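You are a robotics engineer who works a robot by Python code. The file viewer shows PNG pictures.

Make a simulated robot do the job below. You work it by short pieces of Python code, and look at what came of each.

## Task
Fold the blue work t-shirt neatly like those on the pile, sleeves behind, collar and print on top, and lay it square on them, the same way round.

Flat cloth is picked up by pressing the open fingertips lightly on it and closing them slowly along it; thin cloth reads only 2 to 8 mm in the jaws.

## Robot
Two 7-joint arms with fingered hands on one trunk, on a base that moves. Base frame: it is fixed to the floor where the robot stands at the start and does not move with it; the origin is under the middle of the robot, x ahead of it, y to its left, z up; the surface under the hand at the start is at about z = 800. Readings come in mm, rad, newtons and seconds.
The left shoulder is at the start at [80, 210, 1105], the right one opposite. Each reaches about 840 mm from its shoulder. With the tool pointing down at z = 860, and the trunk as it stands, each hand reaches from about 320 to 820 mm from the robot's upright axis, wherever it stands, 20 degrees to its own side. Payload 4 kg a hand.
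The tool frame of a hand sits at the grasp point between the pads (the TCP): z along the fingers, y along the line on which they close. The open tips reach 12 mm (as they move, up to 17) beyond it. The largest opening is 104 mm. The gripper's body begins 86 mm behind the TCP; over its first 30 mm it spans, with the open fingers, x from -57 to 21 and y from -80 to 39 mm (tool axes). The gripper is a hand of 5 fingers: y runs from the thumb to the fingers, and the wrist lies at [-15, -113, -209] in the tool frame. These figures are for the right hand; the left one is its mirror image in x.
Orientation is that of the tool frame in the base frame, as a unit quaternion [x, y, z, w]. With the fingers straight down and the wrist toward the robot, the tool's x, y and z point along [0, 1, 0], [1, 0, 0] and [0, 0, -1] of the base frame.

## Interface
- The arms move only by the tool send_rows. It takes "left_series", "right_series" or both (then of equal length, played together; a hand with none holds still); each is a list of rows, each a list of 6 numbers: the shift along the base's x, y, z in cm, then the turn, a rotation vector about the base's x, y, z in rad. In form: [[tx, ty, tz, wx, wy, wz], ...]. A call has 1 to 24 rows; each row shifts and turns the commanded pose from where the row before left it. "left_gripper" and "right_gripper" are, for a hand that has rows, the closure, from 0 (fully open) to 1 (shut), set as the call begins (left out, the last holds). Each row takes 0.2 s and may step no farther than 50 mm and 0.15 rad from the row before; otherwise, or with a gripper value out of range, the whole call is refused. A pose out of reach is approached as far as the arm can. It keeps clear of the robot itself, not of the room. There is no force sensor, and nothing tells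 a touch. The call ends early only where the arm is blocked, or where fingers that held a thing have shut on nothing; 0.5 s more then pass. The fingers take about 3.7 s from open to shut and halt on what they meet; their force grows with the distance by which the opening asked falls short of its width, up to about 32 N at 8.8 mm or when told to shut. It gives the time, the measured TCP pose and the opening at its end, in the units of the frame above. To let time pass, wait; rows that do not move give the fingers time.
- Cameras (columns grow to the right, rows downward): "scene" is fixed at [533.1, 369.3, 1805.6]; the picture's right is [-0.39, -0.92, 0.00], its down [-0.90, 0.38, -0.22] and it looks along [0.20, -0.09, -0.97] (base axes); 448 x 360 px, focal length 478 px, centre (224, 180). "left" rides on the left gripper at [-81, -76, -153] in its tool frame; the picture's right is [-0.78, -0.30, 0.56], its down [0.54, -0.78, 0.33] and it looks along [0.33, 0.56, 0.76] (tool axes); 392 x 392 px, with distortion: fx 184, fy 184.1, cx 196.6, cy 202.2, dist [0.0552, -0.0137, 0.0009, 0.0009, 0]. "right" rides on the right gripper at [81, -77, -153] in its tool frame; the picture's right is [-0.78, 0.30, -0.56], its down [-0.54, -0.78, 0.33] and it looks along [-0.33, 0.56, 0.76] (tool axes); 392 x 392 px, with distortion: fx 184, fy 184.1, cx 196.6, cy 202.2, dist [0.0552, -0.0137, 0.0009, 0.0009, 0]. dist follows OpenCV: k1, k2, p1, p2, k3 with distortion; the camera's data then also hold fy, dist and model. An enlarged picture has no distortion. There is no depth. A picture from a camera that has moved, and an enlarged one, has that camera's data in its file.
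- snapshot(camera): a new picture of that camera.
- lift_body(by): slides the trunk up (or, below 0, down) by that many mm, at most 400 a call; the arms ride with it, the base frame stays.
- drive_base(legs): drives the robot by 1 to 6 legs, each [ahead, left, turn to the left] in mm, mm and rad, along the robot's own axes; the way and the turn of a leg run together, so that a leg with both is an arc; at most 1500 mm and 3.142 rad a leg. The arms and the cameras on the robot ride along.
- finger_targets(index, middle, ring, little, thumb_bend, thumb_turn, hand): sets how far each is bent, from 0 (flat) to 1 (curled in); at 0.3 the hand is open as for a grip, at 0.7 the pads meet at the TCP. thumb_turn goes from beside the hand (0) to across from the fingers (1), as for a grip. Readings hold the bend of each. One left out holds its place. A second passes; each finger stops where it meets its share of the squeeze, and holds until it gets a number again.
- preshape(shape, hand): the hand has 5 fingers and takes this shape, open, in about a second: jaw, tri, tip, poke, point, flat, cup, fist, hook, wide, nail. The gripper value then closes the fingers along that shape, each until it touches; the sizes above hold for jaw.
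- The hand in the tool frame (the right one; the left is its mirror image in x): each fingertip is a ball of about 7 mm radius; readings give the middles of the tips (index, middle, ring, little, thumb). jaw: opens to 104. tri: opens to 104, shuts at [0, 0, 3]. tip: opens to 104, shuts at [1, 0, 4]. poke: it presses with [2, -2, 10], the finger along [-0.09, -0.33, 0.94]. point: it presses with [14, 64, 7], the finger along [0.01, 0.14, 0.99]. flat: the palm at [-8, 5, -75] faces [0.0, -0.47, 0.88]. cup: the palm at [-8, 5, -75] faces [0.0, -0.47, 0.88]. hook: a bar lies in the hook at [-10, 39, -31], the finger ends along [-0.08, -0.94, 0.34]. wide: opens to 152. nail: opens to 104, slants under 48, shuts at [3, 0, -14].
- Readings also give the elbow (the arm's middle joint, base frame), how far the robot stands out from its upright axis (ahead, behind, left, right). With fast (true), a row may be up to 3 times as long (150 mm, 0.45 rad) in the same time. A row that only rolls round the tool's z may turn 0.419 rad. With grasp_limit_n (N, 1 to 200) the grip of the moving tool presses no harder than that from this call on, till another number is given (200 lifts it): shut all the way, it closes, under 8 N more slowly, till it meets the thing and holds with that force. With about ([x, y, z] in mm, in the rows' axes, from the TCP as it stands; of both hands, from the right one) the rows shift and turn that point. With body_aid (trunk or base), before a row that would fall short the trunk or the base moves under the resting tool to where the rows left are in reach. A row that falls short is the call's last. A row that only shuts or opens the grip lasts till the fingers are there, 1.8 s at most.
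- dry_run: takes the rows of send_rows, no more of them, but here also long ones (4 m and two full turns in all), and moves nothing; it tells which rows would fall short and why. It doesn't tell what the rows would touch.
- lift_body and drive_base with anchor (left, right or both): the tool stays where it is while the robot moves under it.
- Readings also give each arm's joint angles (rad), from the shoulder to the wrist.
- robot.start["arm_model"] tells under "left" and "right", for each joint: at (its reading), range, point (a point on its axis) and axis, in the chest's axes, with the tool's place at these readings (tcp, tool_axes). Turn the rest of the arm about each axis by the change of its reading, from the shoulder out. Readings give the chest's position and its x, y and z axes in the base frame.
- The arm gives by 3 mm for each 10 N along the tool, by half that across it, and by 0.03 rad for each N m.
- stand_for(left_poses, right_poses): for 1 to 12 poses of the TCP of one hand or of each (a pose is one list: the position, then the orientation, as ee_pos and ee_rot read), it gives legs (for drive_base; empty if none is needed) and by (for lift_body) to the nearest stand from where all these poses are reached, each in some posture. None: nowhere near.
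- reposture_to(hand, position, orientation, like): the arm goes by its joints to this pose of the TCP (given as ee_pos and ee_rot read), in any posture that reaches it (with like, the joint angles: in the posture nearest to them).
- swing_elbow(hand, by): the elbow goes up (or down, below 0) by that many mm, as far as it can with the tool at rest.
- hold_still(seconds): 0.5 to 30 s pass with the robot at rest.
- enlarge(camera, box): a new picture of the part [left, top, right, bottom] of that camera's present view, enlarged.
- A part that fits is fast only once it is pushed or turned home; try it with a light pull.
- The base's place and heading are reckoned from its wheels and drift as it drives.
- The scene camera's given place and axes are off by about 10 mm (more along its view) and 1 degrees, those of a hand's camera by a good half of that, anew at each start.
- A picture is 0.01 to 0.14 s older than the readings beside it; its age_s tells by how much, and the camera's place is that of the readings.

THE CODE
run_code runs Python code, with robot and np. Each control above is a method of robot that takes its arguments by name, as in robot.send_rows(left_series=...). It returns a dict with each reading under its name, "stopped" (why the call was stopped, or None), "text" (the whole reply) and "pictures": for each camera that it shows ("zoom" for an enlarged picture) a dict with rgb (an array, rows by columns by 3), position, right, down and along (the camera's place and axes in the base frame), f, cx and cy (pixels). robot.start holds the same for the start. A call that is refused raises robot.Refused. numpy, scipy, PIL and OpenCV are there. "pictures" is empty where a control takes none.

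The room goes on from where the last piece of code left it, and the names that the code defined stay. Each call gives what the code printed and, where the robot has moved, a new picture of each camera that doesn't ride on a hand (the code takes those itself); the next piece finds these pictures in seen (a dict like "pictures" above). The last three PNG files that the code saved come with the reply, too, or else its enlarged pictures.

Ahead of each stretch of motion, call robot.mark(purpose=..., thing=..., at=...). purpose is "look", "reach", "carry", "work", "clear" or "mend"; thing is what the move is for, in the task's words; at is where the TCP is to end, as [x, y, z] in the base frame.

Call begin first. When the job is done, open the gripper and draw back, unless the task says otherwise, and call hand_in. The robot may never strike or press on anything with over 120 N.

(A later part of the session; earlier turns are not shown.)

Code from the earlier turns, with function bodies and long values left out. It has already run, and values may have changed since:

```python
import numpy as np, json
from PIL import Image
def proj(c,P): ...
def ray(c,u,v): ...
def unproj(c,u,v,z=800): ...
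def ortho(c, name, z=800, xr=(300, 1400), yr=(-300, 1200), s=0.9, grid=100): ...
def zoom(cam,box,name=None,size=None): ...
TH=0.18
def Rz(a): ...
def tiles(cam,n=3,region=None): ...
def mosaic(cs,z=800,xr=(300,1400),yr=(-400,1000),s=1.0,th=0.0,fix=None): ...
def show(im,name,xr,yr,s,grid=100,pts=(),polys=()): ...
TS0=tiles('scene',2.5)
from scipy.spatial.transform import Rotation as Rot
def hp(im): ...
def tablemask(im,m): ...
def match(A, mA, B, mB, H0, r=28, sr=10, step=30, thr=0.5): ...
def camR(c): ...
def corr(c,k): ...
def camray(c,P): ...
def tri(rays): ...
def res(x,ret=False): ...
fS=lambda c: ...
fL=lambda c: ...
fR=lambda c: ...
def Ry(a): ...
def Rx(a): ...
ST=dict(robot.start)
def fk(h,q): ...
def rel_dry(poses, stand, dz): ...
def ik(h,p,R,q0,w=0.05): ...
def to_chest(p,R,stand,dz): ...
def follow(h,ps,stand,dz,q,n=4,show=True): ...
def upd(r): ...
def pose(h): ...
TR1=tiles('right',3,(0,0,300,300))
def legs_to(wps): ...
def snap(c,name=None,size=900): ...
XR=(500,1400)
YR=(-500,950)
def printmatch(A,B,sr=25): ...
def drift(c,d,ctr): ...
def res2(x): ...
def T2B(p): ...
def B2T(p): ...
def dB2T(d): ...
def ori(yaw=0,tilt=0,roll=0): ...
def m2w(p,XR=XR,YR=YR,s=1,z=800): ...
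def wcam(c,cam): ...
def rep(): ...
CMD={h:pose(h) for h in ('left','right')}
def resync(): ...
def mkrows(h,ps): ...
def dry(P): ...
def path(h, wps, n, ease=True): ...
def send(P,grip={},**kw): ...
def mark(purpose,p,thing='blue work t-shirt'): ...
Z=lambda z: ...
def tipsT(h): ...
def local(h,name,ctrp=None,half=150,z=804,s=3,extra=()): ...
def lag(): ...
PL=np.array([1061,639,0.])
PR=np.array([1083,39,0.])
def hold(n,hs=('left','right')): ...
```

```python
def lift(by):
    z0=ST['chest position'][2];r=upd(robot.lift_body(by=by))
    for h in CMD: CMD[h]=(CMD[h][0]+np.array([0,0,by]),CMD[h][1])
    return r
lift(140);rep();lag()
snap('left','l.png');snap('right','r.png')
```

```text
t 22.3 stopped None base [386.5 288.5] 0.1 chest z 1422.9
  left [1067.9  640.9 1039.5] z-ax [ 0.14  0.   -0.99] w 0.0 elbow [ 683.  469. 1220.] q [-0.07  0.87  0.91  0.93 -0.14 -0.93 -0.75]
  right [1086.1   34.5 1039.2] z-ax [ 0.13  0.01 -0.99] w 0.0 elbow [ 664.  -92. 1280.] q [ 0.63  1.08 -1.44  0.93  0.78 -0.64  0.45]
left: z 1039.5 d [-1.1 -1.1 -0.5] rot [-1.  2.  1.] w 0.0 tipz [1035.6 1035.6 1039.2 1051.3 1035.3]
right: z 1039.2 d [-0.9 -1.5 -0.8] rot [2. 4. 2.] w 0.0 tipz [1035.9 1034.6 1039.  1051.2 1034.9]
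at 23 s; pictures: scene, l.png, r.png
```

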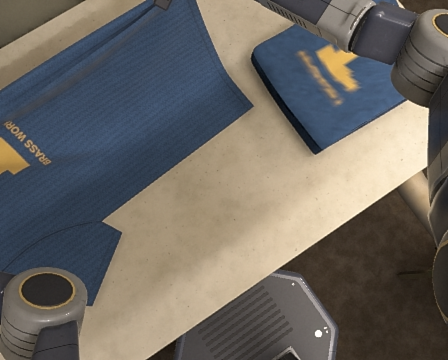

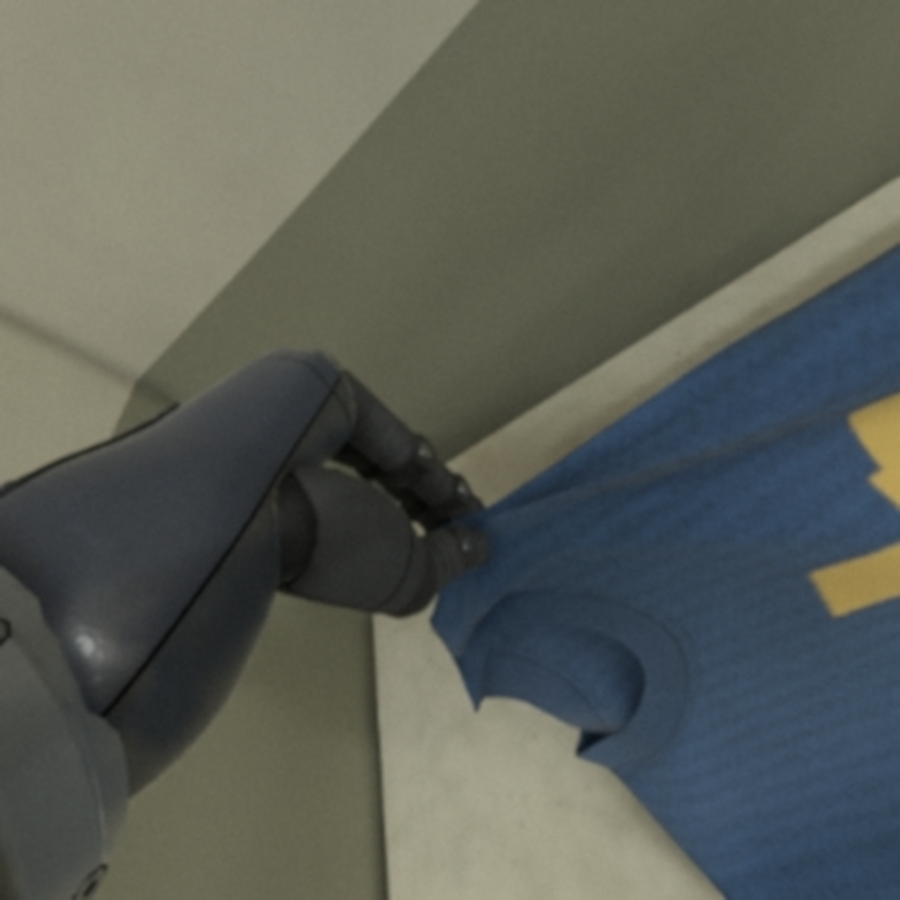

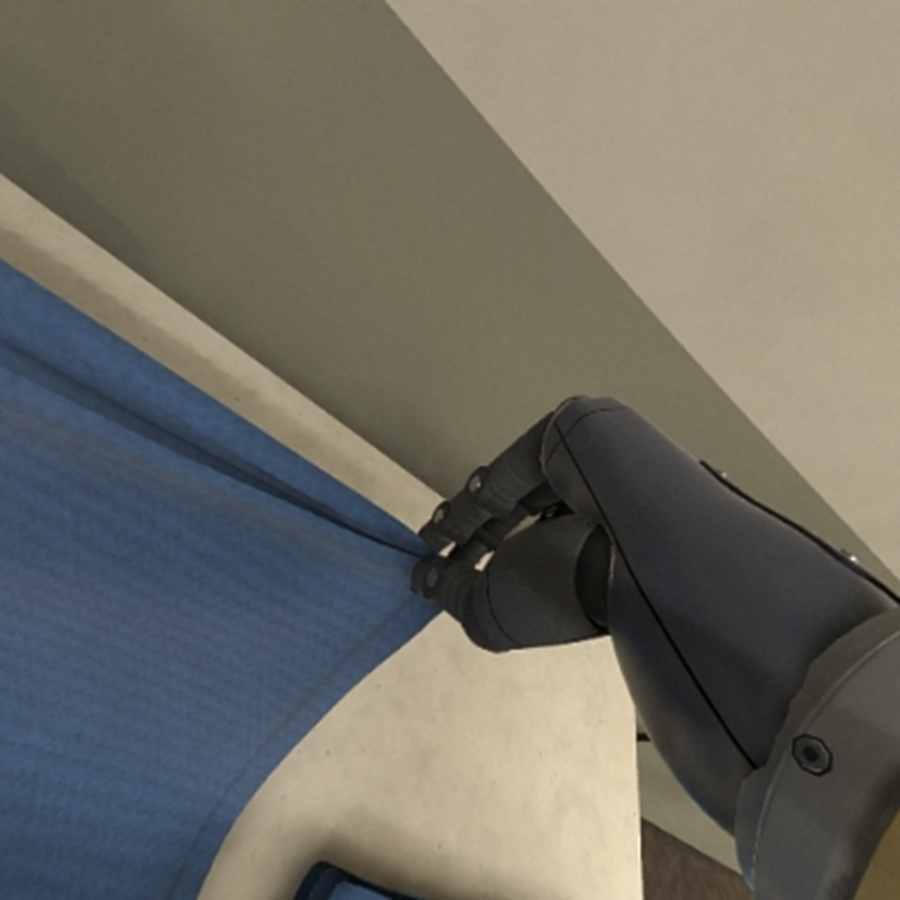

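```python
P={'left':path('left',[([1160,640,1200],ori(0,32)),([1248,638,1325],ori(0,50))],16),'right':path('right',[([1168,33,1200],ori(0,32)),([1248,31,1325],ori(0,50))],16)}
ext={'left':[([990,638,1075],ori(0,42)),([730,638,828],ori(0,28))],'right':[([990,31,1075],ori(0,42)),([730,31,828],ori(0,28))]}
d=dry({h:P[h]+ext[h] for h in P});print(d)
if d.startswith('every'):
    send(P);rep();lag()
    snap('left','l.png');snap('right','r.png')
```

```text
every row is in reach
t 27.7 stopped None base [386.5 288.5] 0.1 chest z 1423.7
  left [1246.6  636.1 1325.4] z-ax [ 0.77  0.01 -0.64] w 0.0 elbow [ 748.  506. 1328.] q [ 0.07  1.29  0.81  0.55  0.47 -0.48 -1.24]
  right [1246.6   29.  1325.3] z-ax [ 0.77 -0.   -0.64] w 0.0 elbow [ 718.  -51. 1332.] q [ 0.41  1.29 -1.02  0.69  0.15 -0.23  0.81]
left: z 1325.4 d [-1.4 -1.9  0.4] rot [ 4. -2.  4.] w 0.0 tipz [1326.8 1323.9 1325.  1334.5 1316.7]
right: z 1325.3 d [-1.4 -2.   0.3] rot [-1. -1. -2.] w 0.0 tipz [1326.6 1324.2 1325.7 1334.2 1316.1]
at 28 s; pictures: scene, l.png, r.png
```

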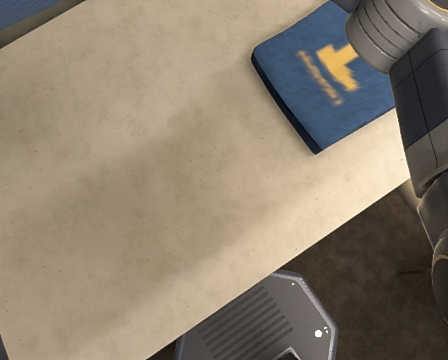

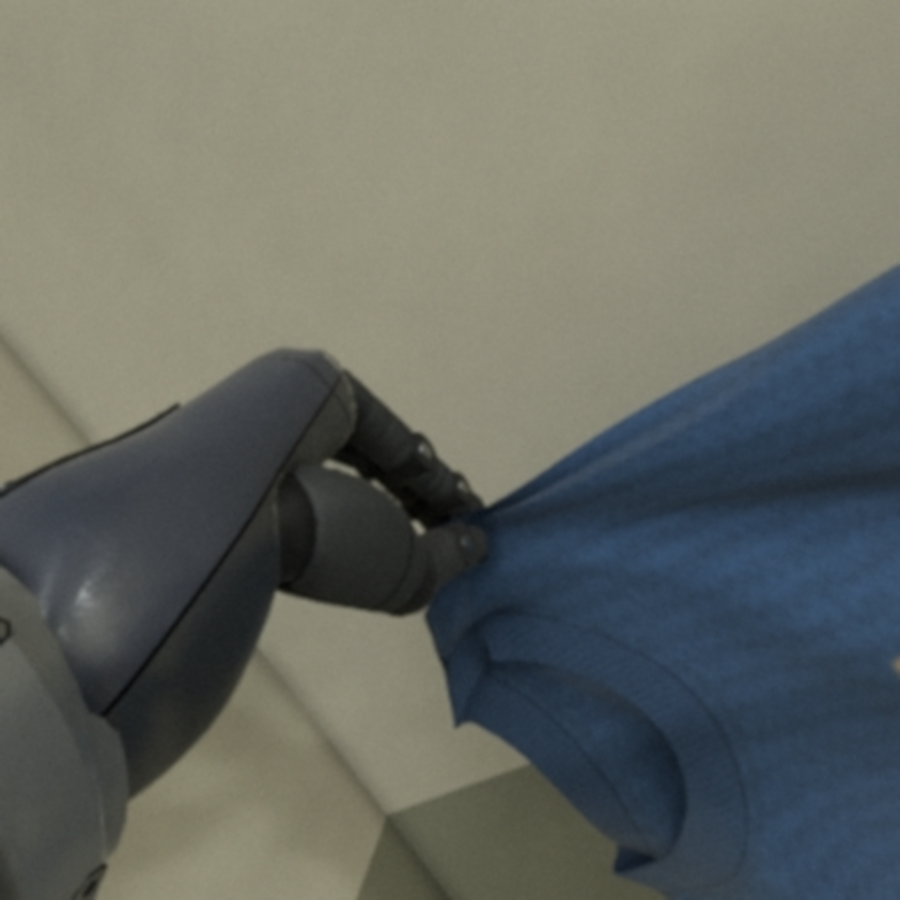

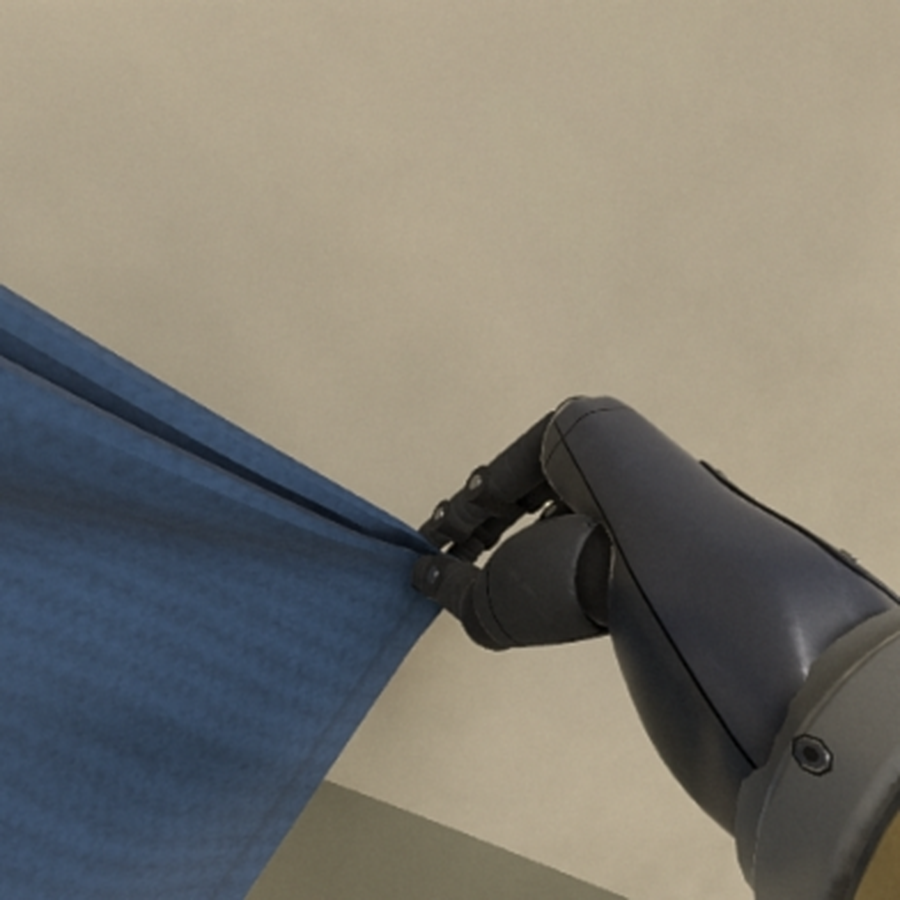

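```python
z=wcam(zoom('scene',[0,0,110,88],'s.png',900),'scene')
f=z['rgb'].astype(int);blue=(f[...,2]>f[...,0]+8)
for x in (5,80,160,240):
    ys=np.where(blue[:,x])[0]
    if len(ys):
        d=Rz(-TH)@ray(z,x+.5,ys.max()+1);o=Rz(-TH)@z['position'];print(x,[(o+d*(u-o[0])/d[0]).round() for u in (1235,1250)])
TSb=tiles('scene',2.5)
REF,mREF=mosaic(TSb,z=800,xr=XR,yr=YR,th=TH,fix=fS)
xr=(600,1100);yr=(-500,50)
a,ma=mosaic(TS0,z=853,xr=xr,yr=yr,s=2,th=TH,fix=fS);b,mb=mosaic(TR1,z=853,xr=xr,yr=yr,s=2,th=TH,fix=fR)
im=a.copy();im[~ma]=b[~ma];show(im,'o_p.png',xr,yr,2,grid=50)
```

```text
5 [array([1235.,  345.,  970.]), array([1250.,  346.,  951.])]
80 [array([1235.,  307.,  965.]), array([1250.,  308.,  945.])]
160 [array([1235.,  266.,  958.]), array([1250.,  266.,  938.])]
240 [array([1235.,  223.,  954.]), array([1250.,  222.,  934.])]
at 29 s; pictures: s.png, o_p.png
```

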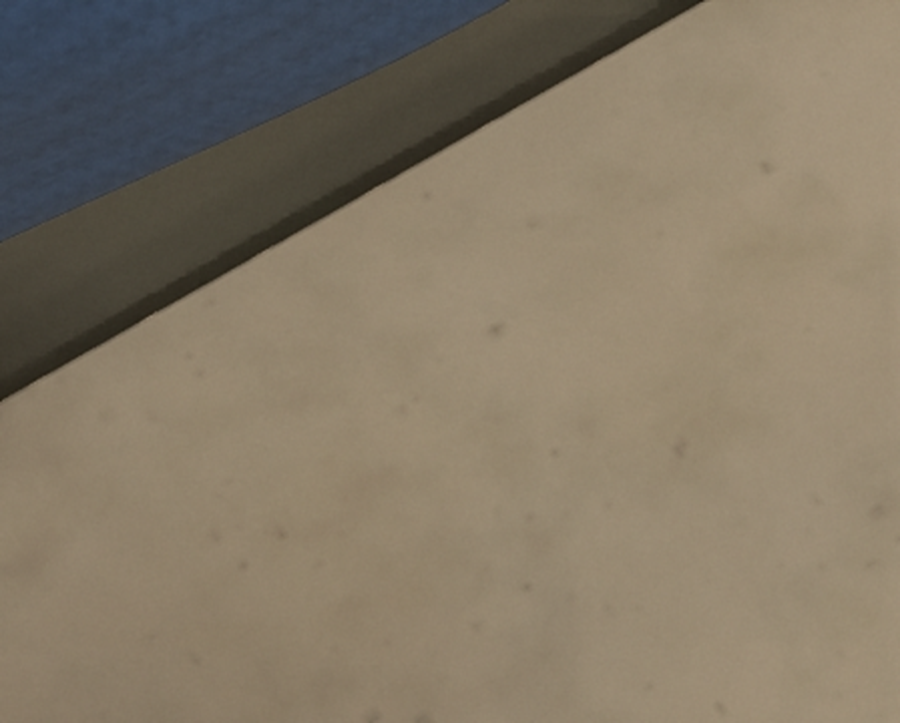

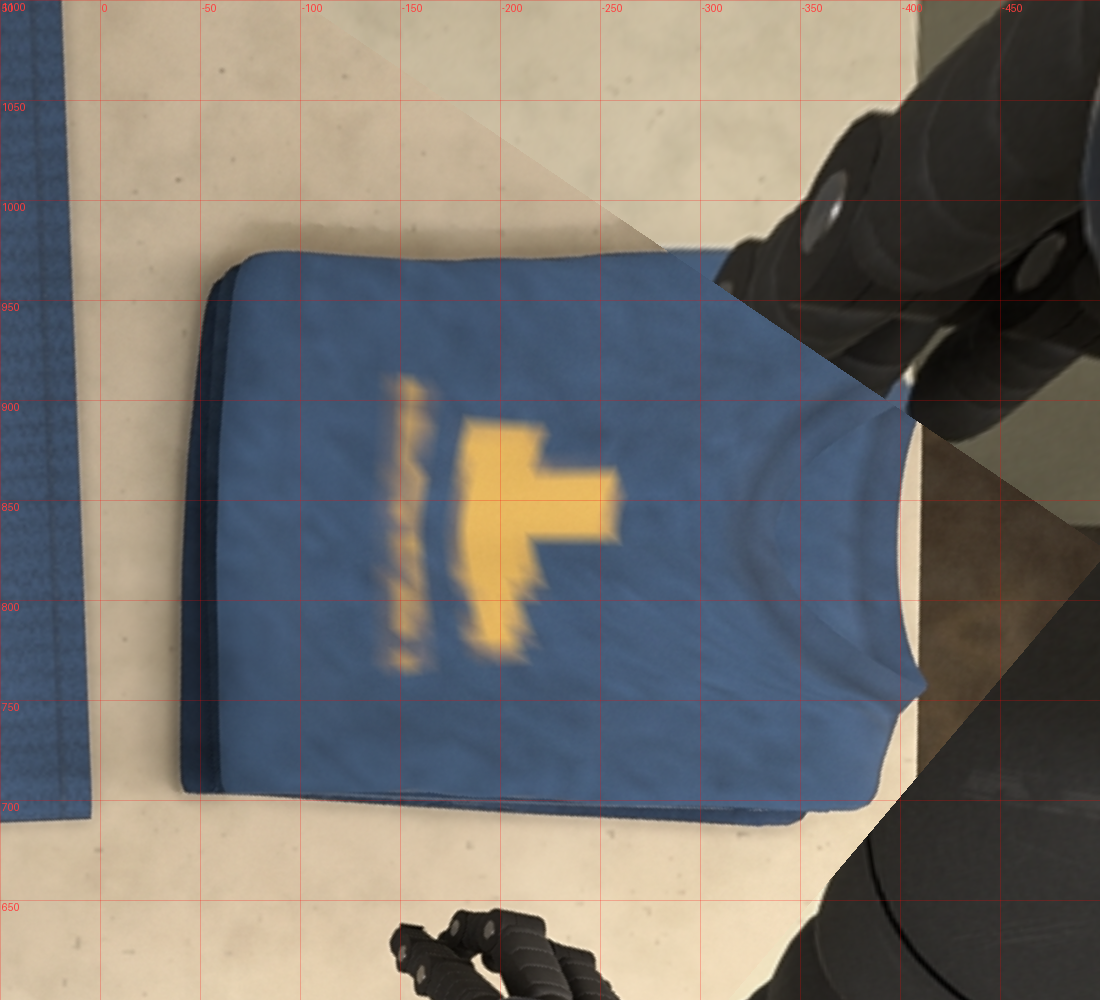

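```python
P={'left':path('left',[([975,638,1075],ori(0,42)),([790,638,890],ori(0,32)),([732,638,832],ori(0,26))],24),'right':path('right',[([975,31,1075],ori(0,42)),([790,31,890],ori(0,32)),([728,31,832],ori(0,26))],24)}
d=dry(P);print(d)
def top(name='s.png',z=804,xr=(500,1350),yr=(-450,800),s=1.1,**kw):
    im,m=mosaic(tiles('scene',2),z=z,xr=xr,yr=yr,s=s,th=TH,fix=fS);show(im,name,xr,yr,s,grid=50,**kw);return im
if d.startswith('every'):
    mark('work',[732,638,832])
    send(P);rep();lag()
    snap('left','l.png');snap('right','r.png');top()
```

```text
every row is in reach
t 35.4 stopped None base [386.5 288.5] 0.1 chest z 1424.0
  left [730.2 636.1 832.4] z-ax [ 0.44  0.   -0.9 ] w 0.0 elbow [ 338.  511. 1151.] q [-0.19 -0.38  0.67  1.15  2.09 -0.57 -2.15]
  right [726.6  29.1 833.3] z-ax [ 0.44  0.   -0.9 ] w 0.0 elbow [ 410.  213. 1160.] q [ 1.21 -0.43 -0.15  1.25  1.48 -0.86 -2.18]
left: z 832.4 d [-1.8 -1.9  0.4] rot [-0. -0.  5.] w 0.0 tipz [830.8 829.2 832.  843.7 826. ]
right: z 833.3 d [-1.4 -1.9  1.3] rot [ 1. -6. -1.] w 0.0 tipz [831.6 830.8 833.4 844.7 826.4]
at 36 s; pictures: scene, l.png, r.png, s.png
```

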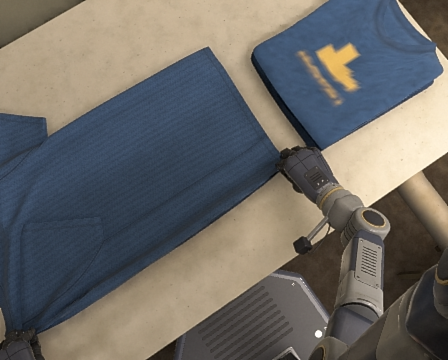

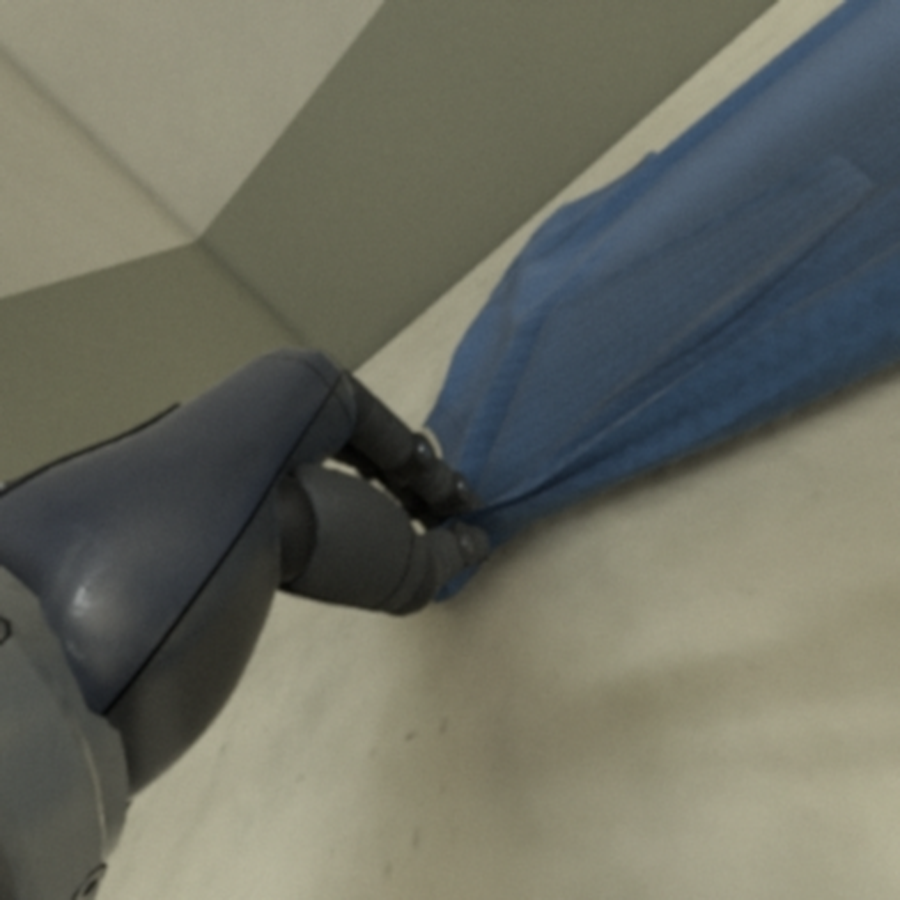

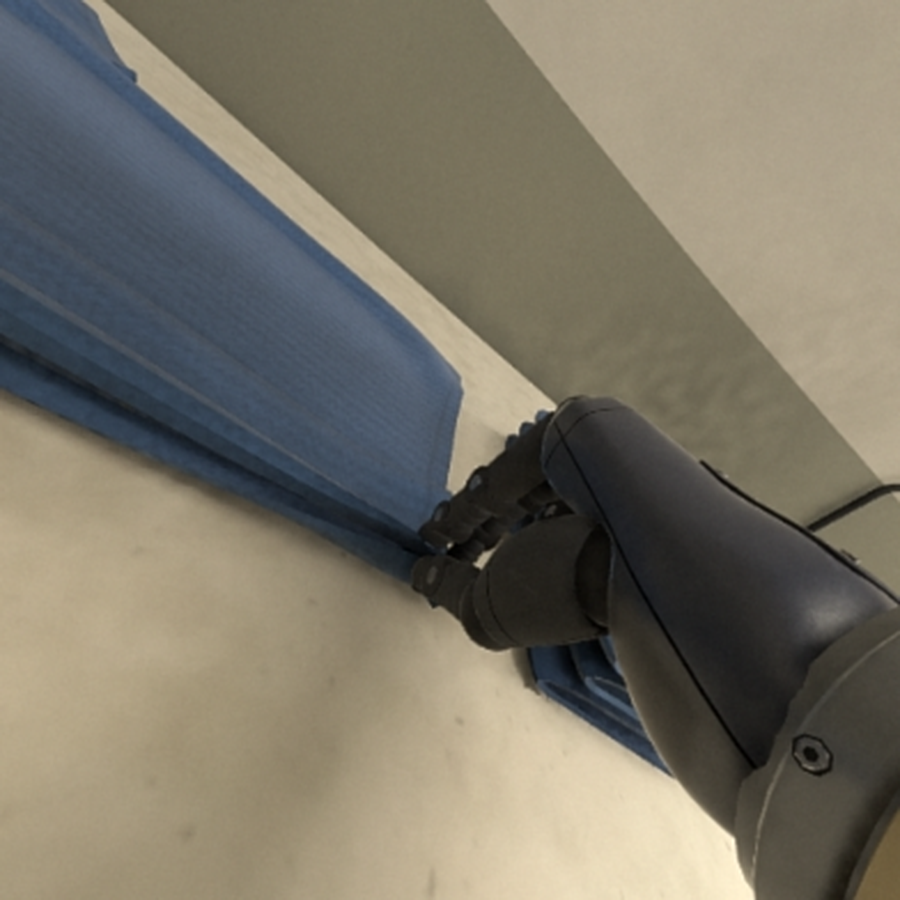

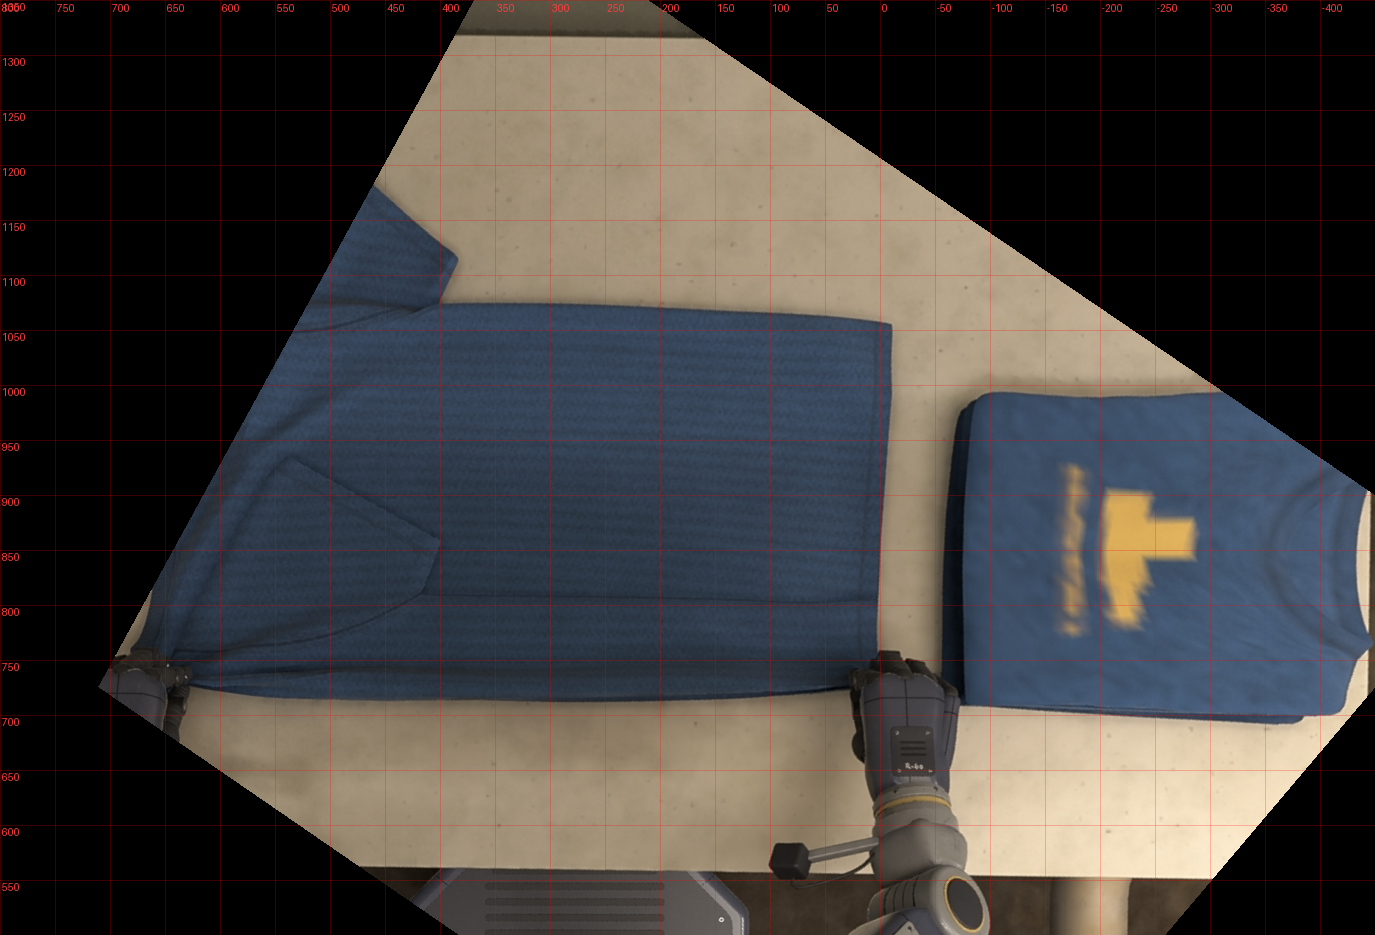

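```python
def shift(h,d,R=None): return (B2T(CMD[h][0])+np.array(d,float),CMD[h][1] if R is None else R)
mark('clear',[740,600,930])
P={h:[shift(h,d,ori(0,t)) for d,t in (((-3,0,-5),24),((-5,0,-8),22),((-6,0,-8),22),((-7,0,-6),22),((-8,0,-2),22),((-9,0,6),21),((-9,0,20),20),((-7,0,40),18),((-2,0,65),16),((6,0,90),14))] for h in ('left','right')}
send(P,grip={'left':0.3,'right':0.3});rep()
snap('left','l.png');snap('right','r.png');top();
```

```text
t 38.6 stopped None base [386.5 288.5] 0.1 chest z 1423.3
  left [735.9 636.5 922.2] z-ax [ 0.24  0.01 -0.97] w 73.1 elbow [ 365.  750. 1289.] q [-1.24 -1.05  0.59  1.66  2.24  0.3  -1.27]
  right [732.5  28.8 922.7] z-ax [ 0.24 -0.   -0.97] w 72.5 elbow [ 390.  240. 1180.] q [ 1.18 -0.56 -0.28  1.77  0.8  -0.83 -1.41]
at 39 s; pictures: scene, l.png, r.png, s.png
```

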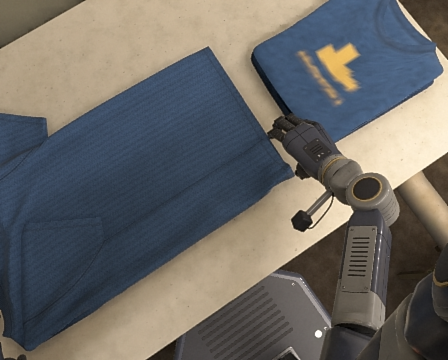

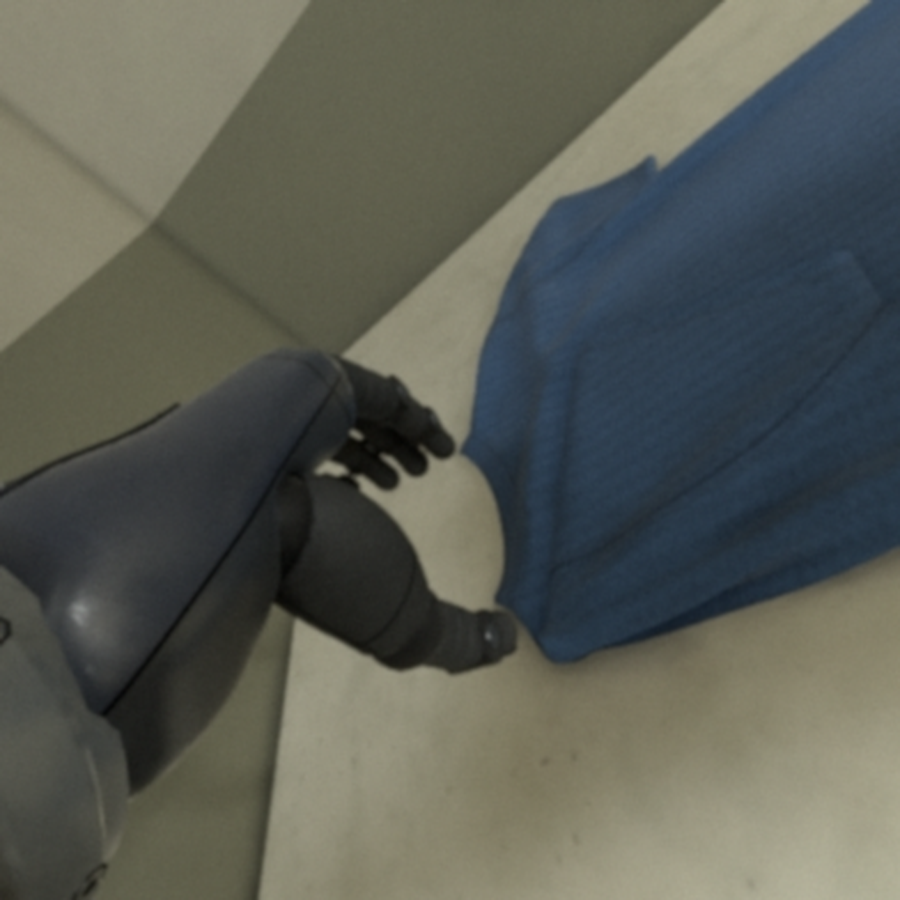

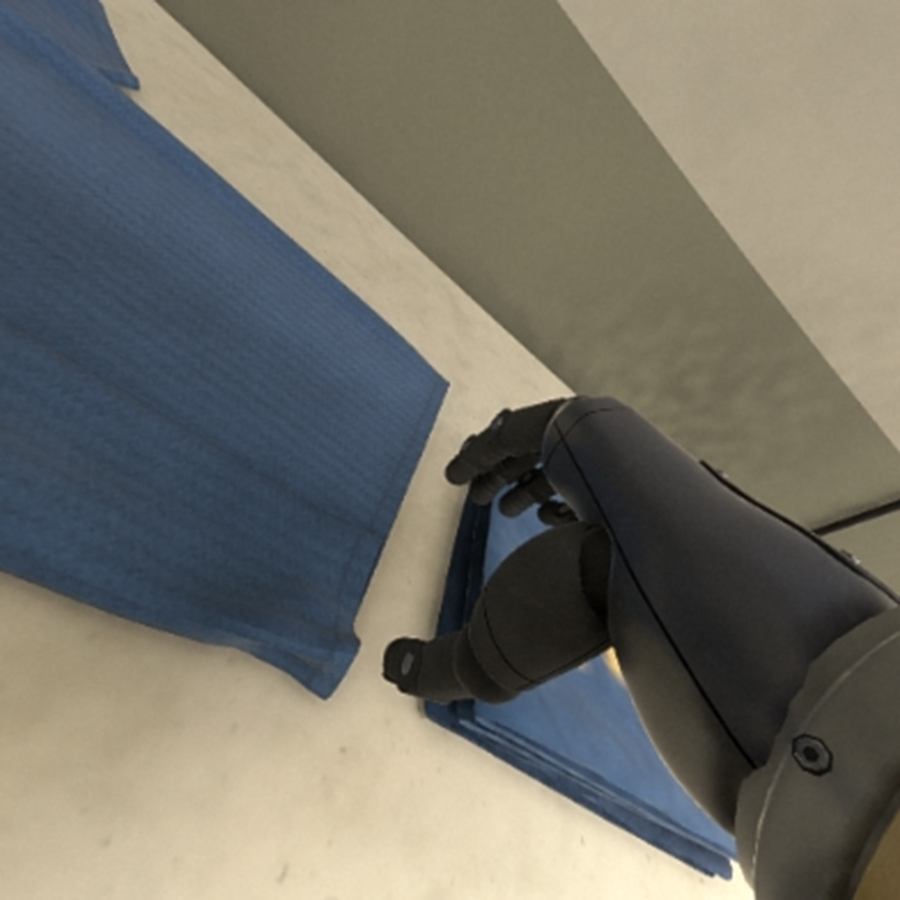

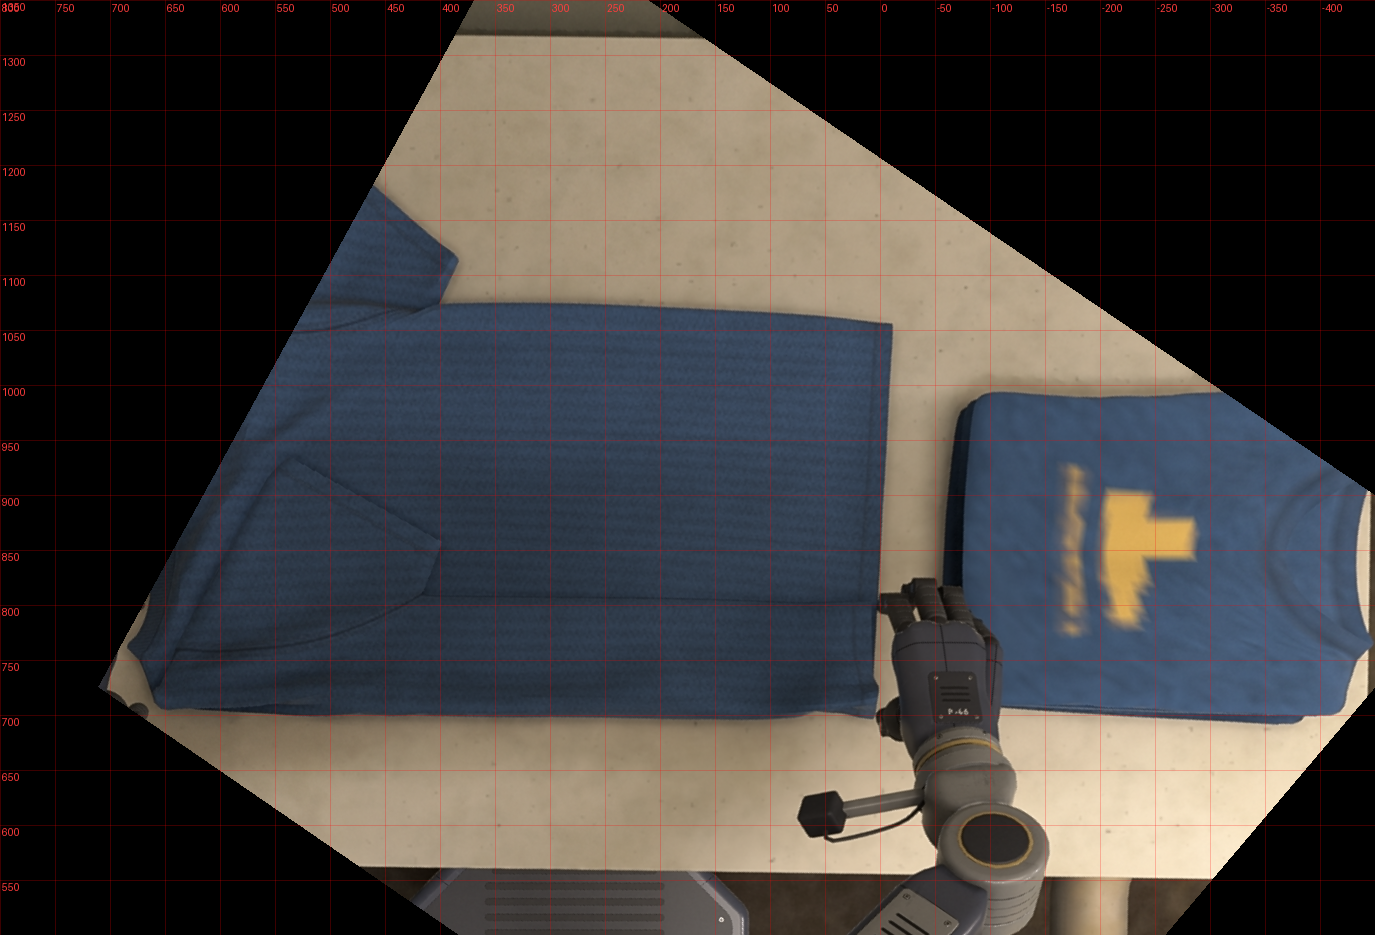

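```python
xr=(650,1330);yr=(250,800)
TL3=tiles('left',4,(170,40,392,310))
im,m=mosaic(TL3,z=805,xr=xr,yr=yr,s=1.6,th=TH,fix=lambda q:wcam(q,'left'));show(np.clip(im*1.5,0,255).astype(np.uint8),'l.png',xr,yr,1.6,grid=50)
z=zoom('left',[185,55,335,205]);Image.fromarray(np.clip(z['rgb']*1.5,0,255).astype(np.uint8)).resize((900,900),Image.LANCZOS).save('z1.png')
z=zoom('scene',[0,100,180,360]);I=Image.fromarray(np.clip(z['rgb']*1.6,0,255).astype(np.uint8));I.resize((I.width*3,I.height*3),Image.LANCZOS).save('z2.png')
```

```text
at 39 s; pictures: l.png, z1.png, z2.png
```

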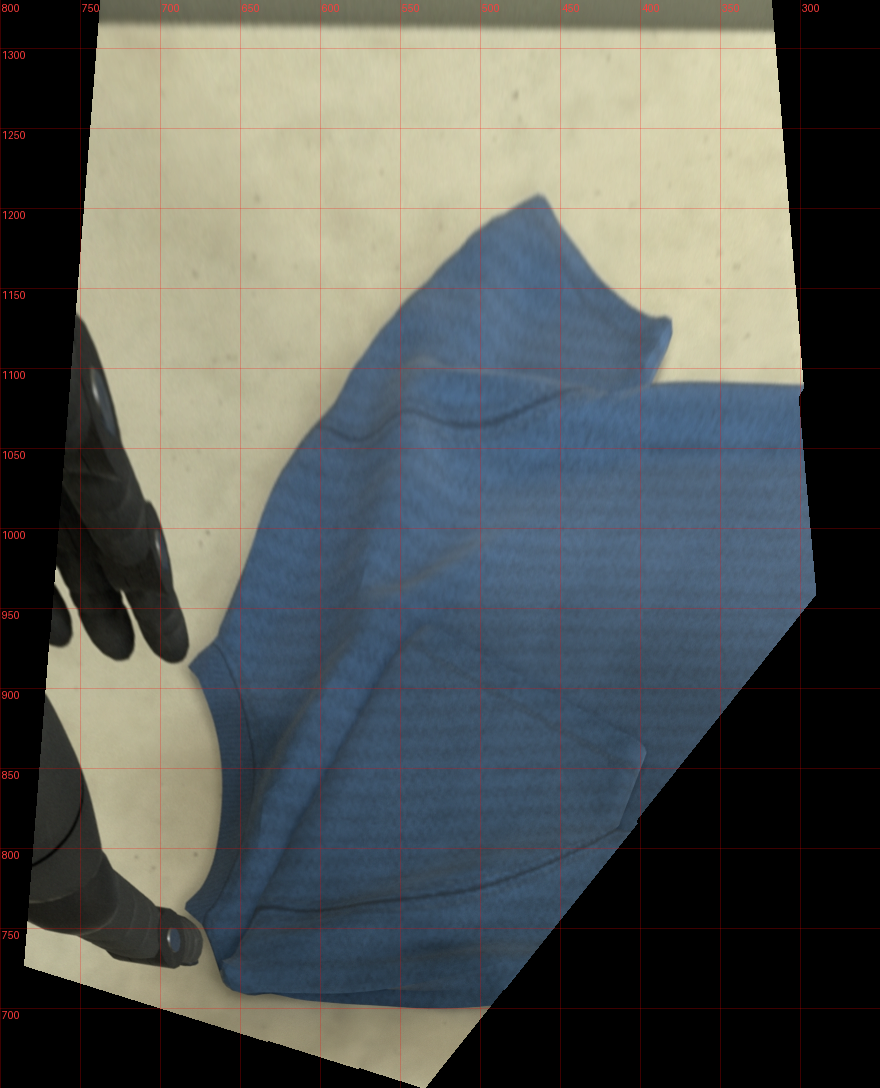

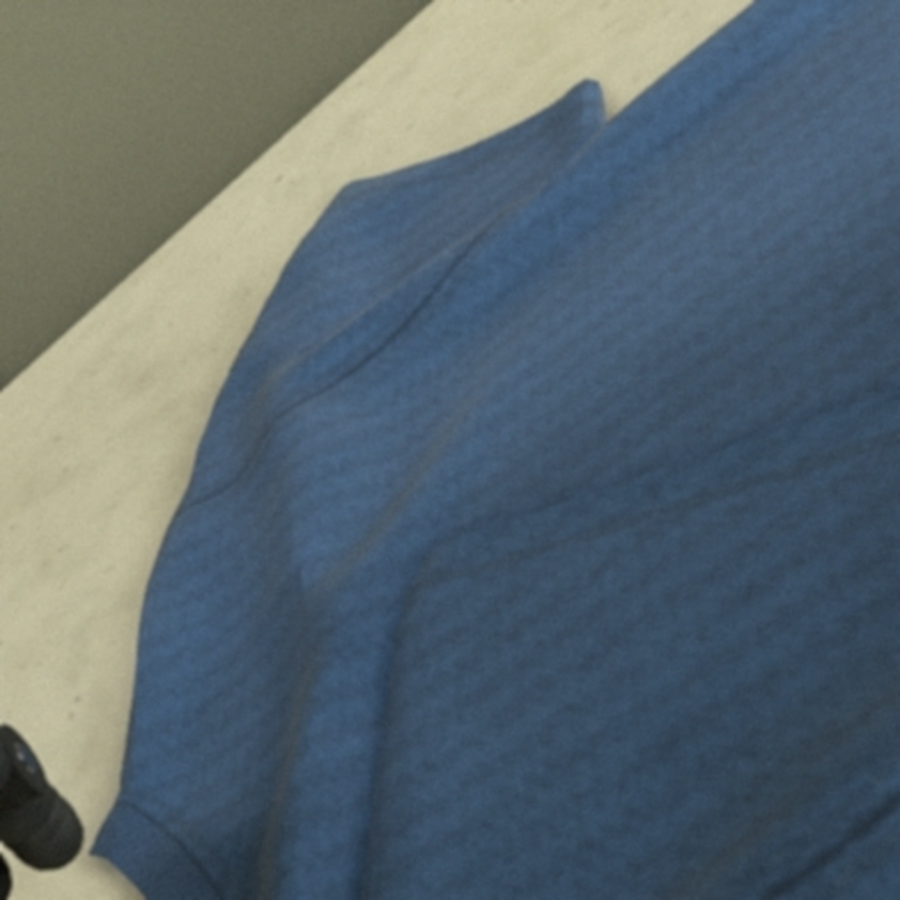

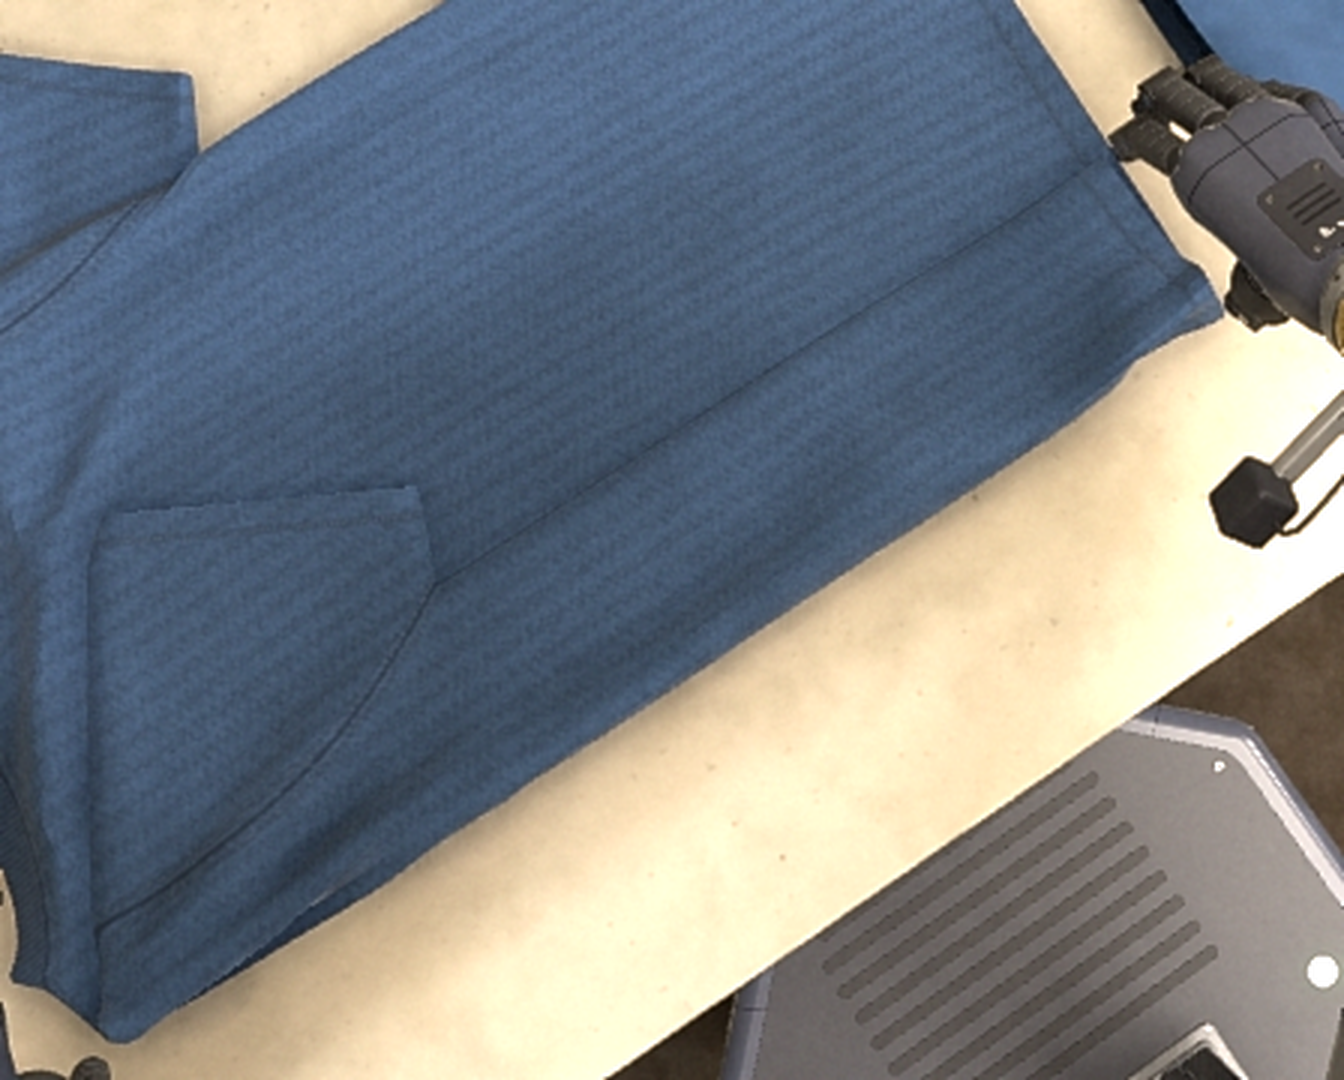

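```python
def dry_dz(P,dz):
    return dry({h:[(np.array(p,float)-[0,0,dz],R) for p,R in ps] for h,ps in P.items()})
for dz in (-200,-270):
  for via in ([],[([830,600,980],ori(0,14))],[([850,560,1050],ori(0,20))],[([800,560,960],ori(0,25)),([950,520,1000],ori(0,20))]):
    P={'left':via+[([1163,472,880-dz],ori(0)),([1163,472,812-dz],ori(0))]}
    print(dz,len(via),dry(P)[:230])
  print(dz,dry({'right':[([850,25,980],ori(0,10)),([1036,25,880-dz],ori(0)),([1036,25,812-dz],ori(0))]})[:200])
```

```text
-200 0 left hand would fall short: row 1, 2 (row 1: joint 2, 5 at its end (1 is at the shoulder); short by 372.0 mm and 0.192 rad; the last pose is in reach with the trunk moved by -100.0 mm; with body_aid the robot looks for a place fro
-200 1 left hand would fall short: row 2, 3 (row 2: joint 2, 5 at its end (1 is at the shoulder); short by 358.0 mm and 0.244 rad; the last pose is in reach with the trunk moved by -100.0 mm; with body_aid the robot looks for a place fro
-200 1 left hand would fall short: row 2, 3 (row 2: joint 2, 5 at its end (1 is at the shoulder); short by 326.0 mm and 0.349 rad; the last pose is in reach with the trunk moved by -100.0 mm; with body_aid the robot looks for a place fro
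-200 2 left hand would fall short: row 2, 3, 4 (row 2: joint 1, 5 at its end (1 is at the shoulder); short by 29.0 mm and 0.017 rad; the last pose is in reach with the trunk moved by -100.0 mm; with body_aid the robot looks for a place f
-200 every row is in reach
-270 0 left hand would fall short: row 1, 2 (row 1: joint 2, 5 at its end (1 is at the shoulder); short by 407.0 mm and 0.209 rad; another posture of the arm reaches the last pose; with body_aid the robot looks for a place from which the
-270 1 left hand would fall short: row 2, 3 (row 2: joint 2, 5 at its end (1 is at the shoulder); short by 384.0 mm and 0.244 rad; another posture of the arm reaches the last pose; with body_aid the robot looks for a place from which the
-270 1 left hand would fall short: row 2, 3 (row 2: joint 2, 5 at its end (1 is at the shoulder); short by 339.0 mm and 0.349 rad; another posture of the arm reaches the last pose; with body_aid the robot looks for a place from which the
-270 2 left hand would fall short: row 2, 3, 4 (row 2: joint 1, 5 at its end (1 is at the shoulder); short by 29.0 mm and 0.017 rad; another posture of the arm reaches the last pose; with body_aid the robot looks for a place from which t
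-270 every row is in reach
at 39 s; pictures: scene
```

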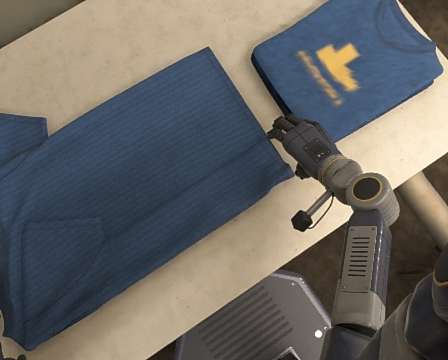

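```python
def chestT(p): return B2T(np.array(ST['chest position'])+np.array(ST['chest axes']).T@p)
def toch(p,R):
    A=np.array(ST['chest axes']).T;return A.T@(T2B(p)-np.array(ST['chest position'])),A.T@R
def search(h,cands,seeds):
    qs=np.array(ST[h+'_joint angles']);ps=chestT(fk(h,qs)[0]);out=[]
    for tgt,o in cands:
        for q0 in seeds:
            tgt=np.array(tgt,float);qt,e=ik(h,*toch(tgt,ori(*o)),np.array(q0))
            if e>1: continue
            F=[fk(h,qs*(1-t)+qt*t) for t in np.linspace(0,1,15)]
            P=np.array([chestT(f[0]) for f in F]);E=np.array([chestT(f[2][3]) for f in F])
            d=(tgt-ps)/np.linalg.norm(tgt-ps);dev=np.linalg.norm(np.cross(P-ps,d),axis=1).max();sink=min(ps[2],tgt[2])-P[:,2].min()
            out.append((sink,dev,tgt,o,qt,P[:,1].min(),P[:,1].max(),E[:,1].max()))
    out.sort(key=lambda o:max(o[0]/50,o[1]/200));return out
out=search('left',[((u,v,z),(0,t)) for u in (950,1050,1120) for v in (480,560) for z in (1050,1150) for t in (0,20)],[[0.7,1.0,-1.0,1.1,0.8,-1.2,0.2],[0.2,0.8,-0.2,1.1,0.3,-1.2,0.0],[-0.2,0.8,0.6,1.1,0.3,-1.2,-0.6]])
for o in out[:22]: print(round(o[0]),round(o[1]),o[2],o[3],np.array2string(o[4],precision=2),np.round(o[5:]))
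```

```text
0 150 [ 950.  560. 1050.] (0, 20) [-0.31  0.2   0.64  1.62  0.27 -0.85 -0.46] [444. 635. 749.]
0 152 [ 950.  480. 1050.] (0, 20) [-0.48  0.15  0.52  1.65 -0.01 -0.79 -0.08] [390. 635. 749.]
9 154 [1050.  480. 1050.] (0, 20) [-0.43  0.53  0.66  1.25 -0.06 -0.71 -0.3 ] [400. 635. 749.]
13 161 [1050.  560. 1050.] (0, 20) [-0.22  0.55  0.66  1.22  0.15 -0.77 -0.58] [443. 635. 749.]
43 174 [1120.  480. 1050.] (0, 20) [-0.28  0.77  0.62  0.88 -0.13 -0.58 -0.33] [399. 635. 749.]
3 193 [ 950.  480. 1050.] (0, 0) [-0.42  0.45  0.56  1.51 -0.14 -1.26 -0.17] [351. 635. 749.]
49 183 [1120.  560. 1050.] (0, 20) [-0.1   0.79  0.6   0.84  0.08 -0.63 -0.6 ] [438. 635. 749.]
0 198 [ 950.  480. 1150.] (0, 20) [-0.49  0.33  0.57  1.84 -0.06 -1.13 -0.15] [344. 635. 749.]
3 200 [ 950.  560. 1050.] (0, 0) [-0.24  0.49  0.62  1.48 -0.03 -1.28 -0.41] [396. 635. 749.]
0 200 [ 950.  560. 1150.] (0, 20) [-0.3   0.38  0.66  1.81  0.15 -1.19 -0.43] [392. 635. 749.]
3 209 [1050.  480. 1150.] (0, 20) [-0.4   0.64  0.59  1.43 -0.13 -1.   -0.26] [346. 635. 749.]
4 213 [1050.  560. 1150.] (0, 20) [-0.21  0.67  0.62  1.4   0.03 -1.05 -0.48] [389. 635. 749.]
20 223 [1120.  480. 1150.] (0, 20) [-0.28  0.85  0.54  1.08 -0.18 -0.86 -0.26] [344. 635. 749.]
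17 225 [ 950.  560. 1050.] (0, 20) [ 0.35  0.17 -0.12  1.62  0.28 -0.82 -0.3 ] [377. 635. 749.]
33 225 [1050.  480. 1050.] (0, 0) [-0.26  0.76  0.49  1.03 -0.23 -1.09 -0.19] [340. 635. 749.]
22 226 [1120.  560. 1150.] (0, 20) [-0.12  0.87  0.56  1.05 -0.03 -0.89 -0.47] [387. 635. 749.]
36 230 [1050.  560. 1050.] (0, 0) [-0.09  0.79  0.52  1.   -0.14 -1.1  -0.38] [383. 635. 749.]
17 232 [ 950.  480. 1050.] (0, 20) [ 0.18  0.14 -0.22  1.65 -0.02 -0.79  0.06] [326. 635. 749.]
1 244 [ 950.  480. 1150.] (0, 0) [-0.38  0.63  0.51  1.64 -0.21 -1.55 -0.21] [305. 635. 749.]
1 252 [ 950.  560. 1150.] (0, 0) [-0.2   0.67  0.56  1.61 -0.12 -1.57 -0.4 ] [347. 635. 749.]
42 267 [1050.  560. 1050.] (0, 20) [ 0.31  0.49 -0.2   1.22  0.25 -0.71 -0.19] [341. 635. 749.]
8 268 [ 950.  560. 1150.] (0, 20) [ 0.36  0.32 -0.14  1.81  0.23 -1.15 -0.18] [330. 635. 749.]
at 39 s; pictures: none, as the robot has not moved
```

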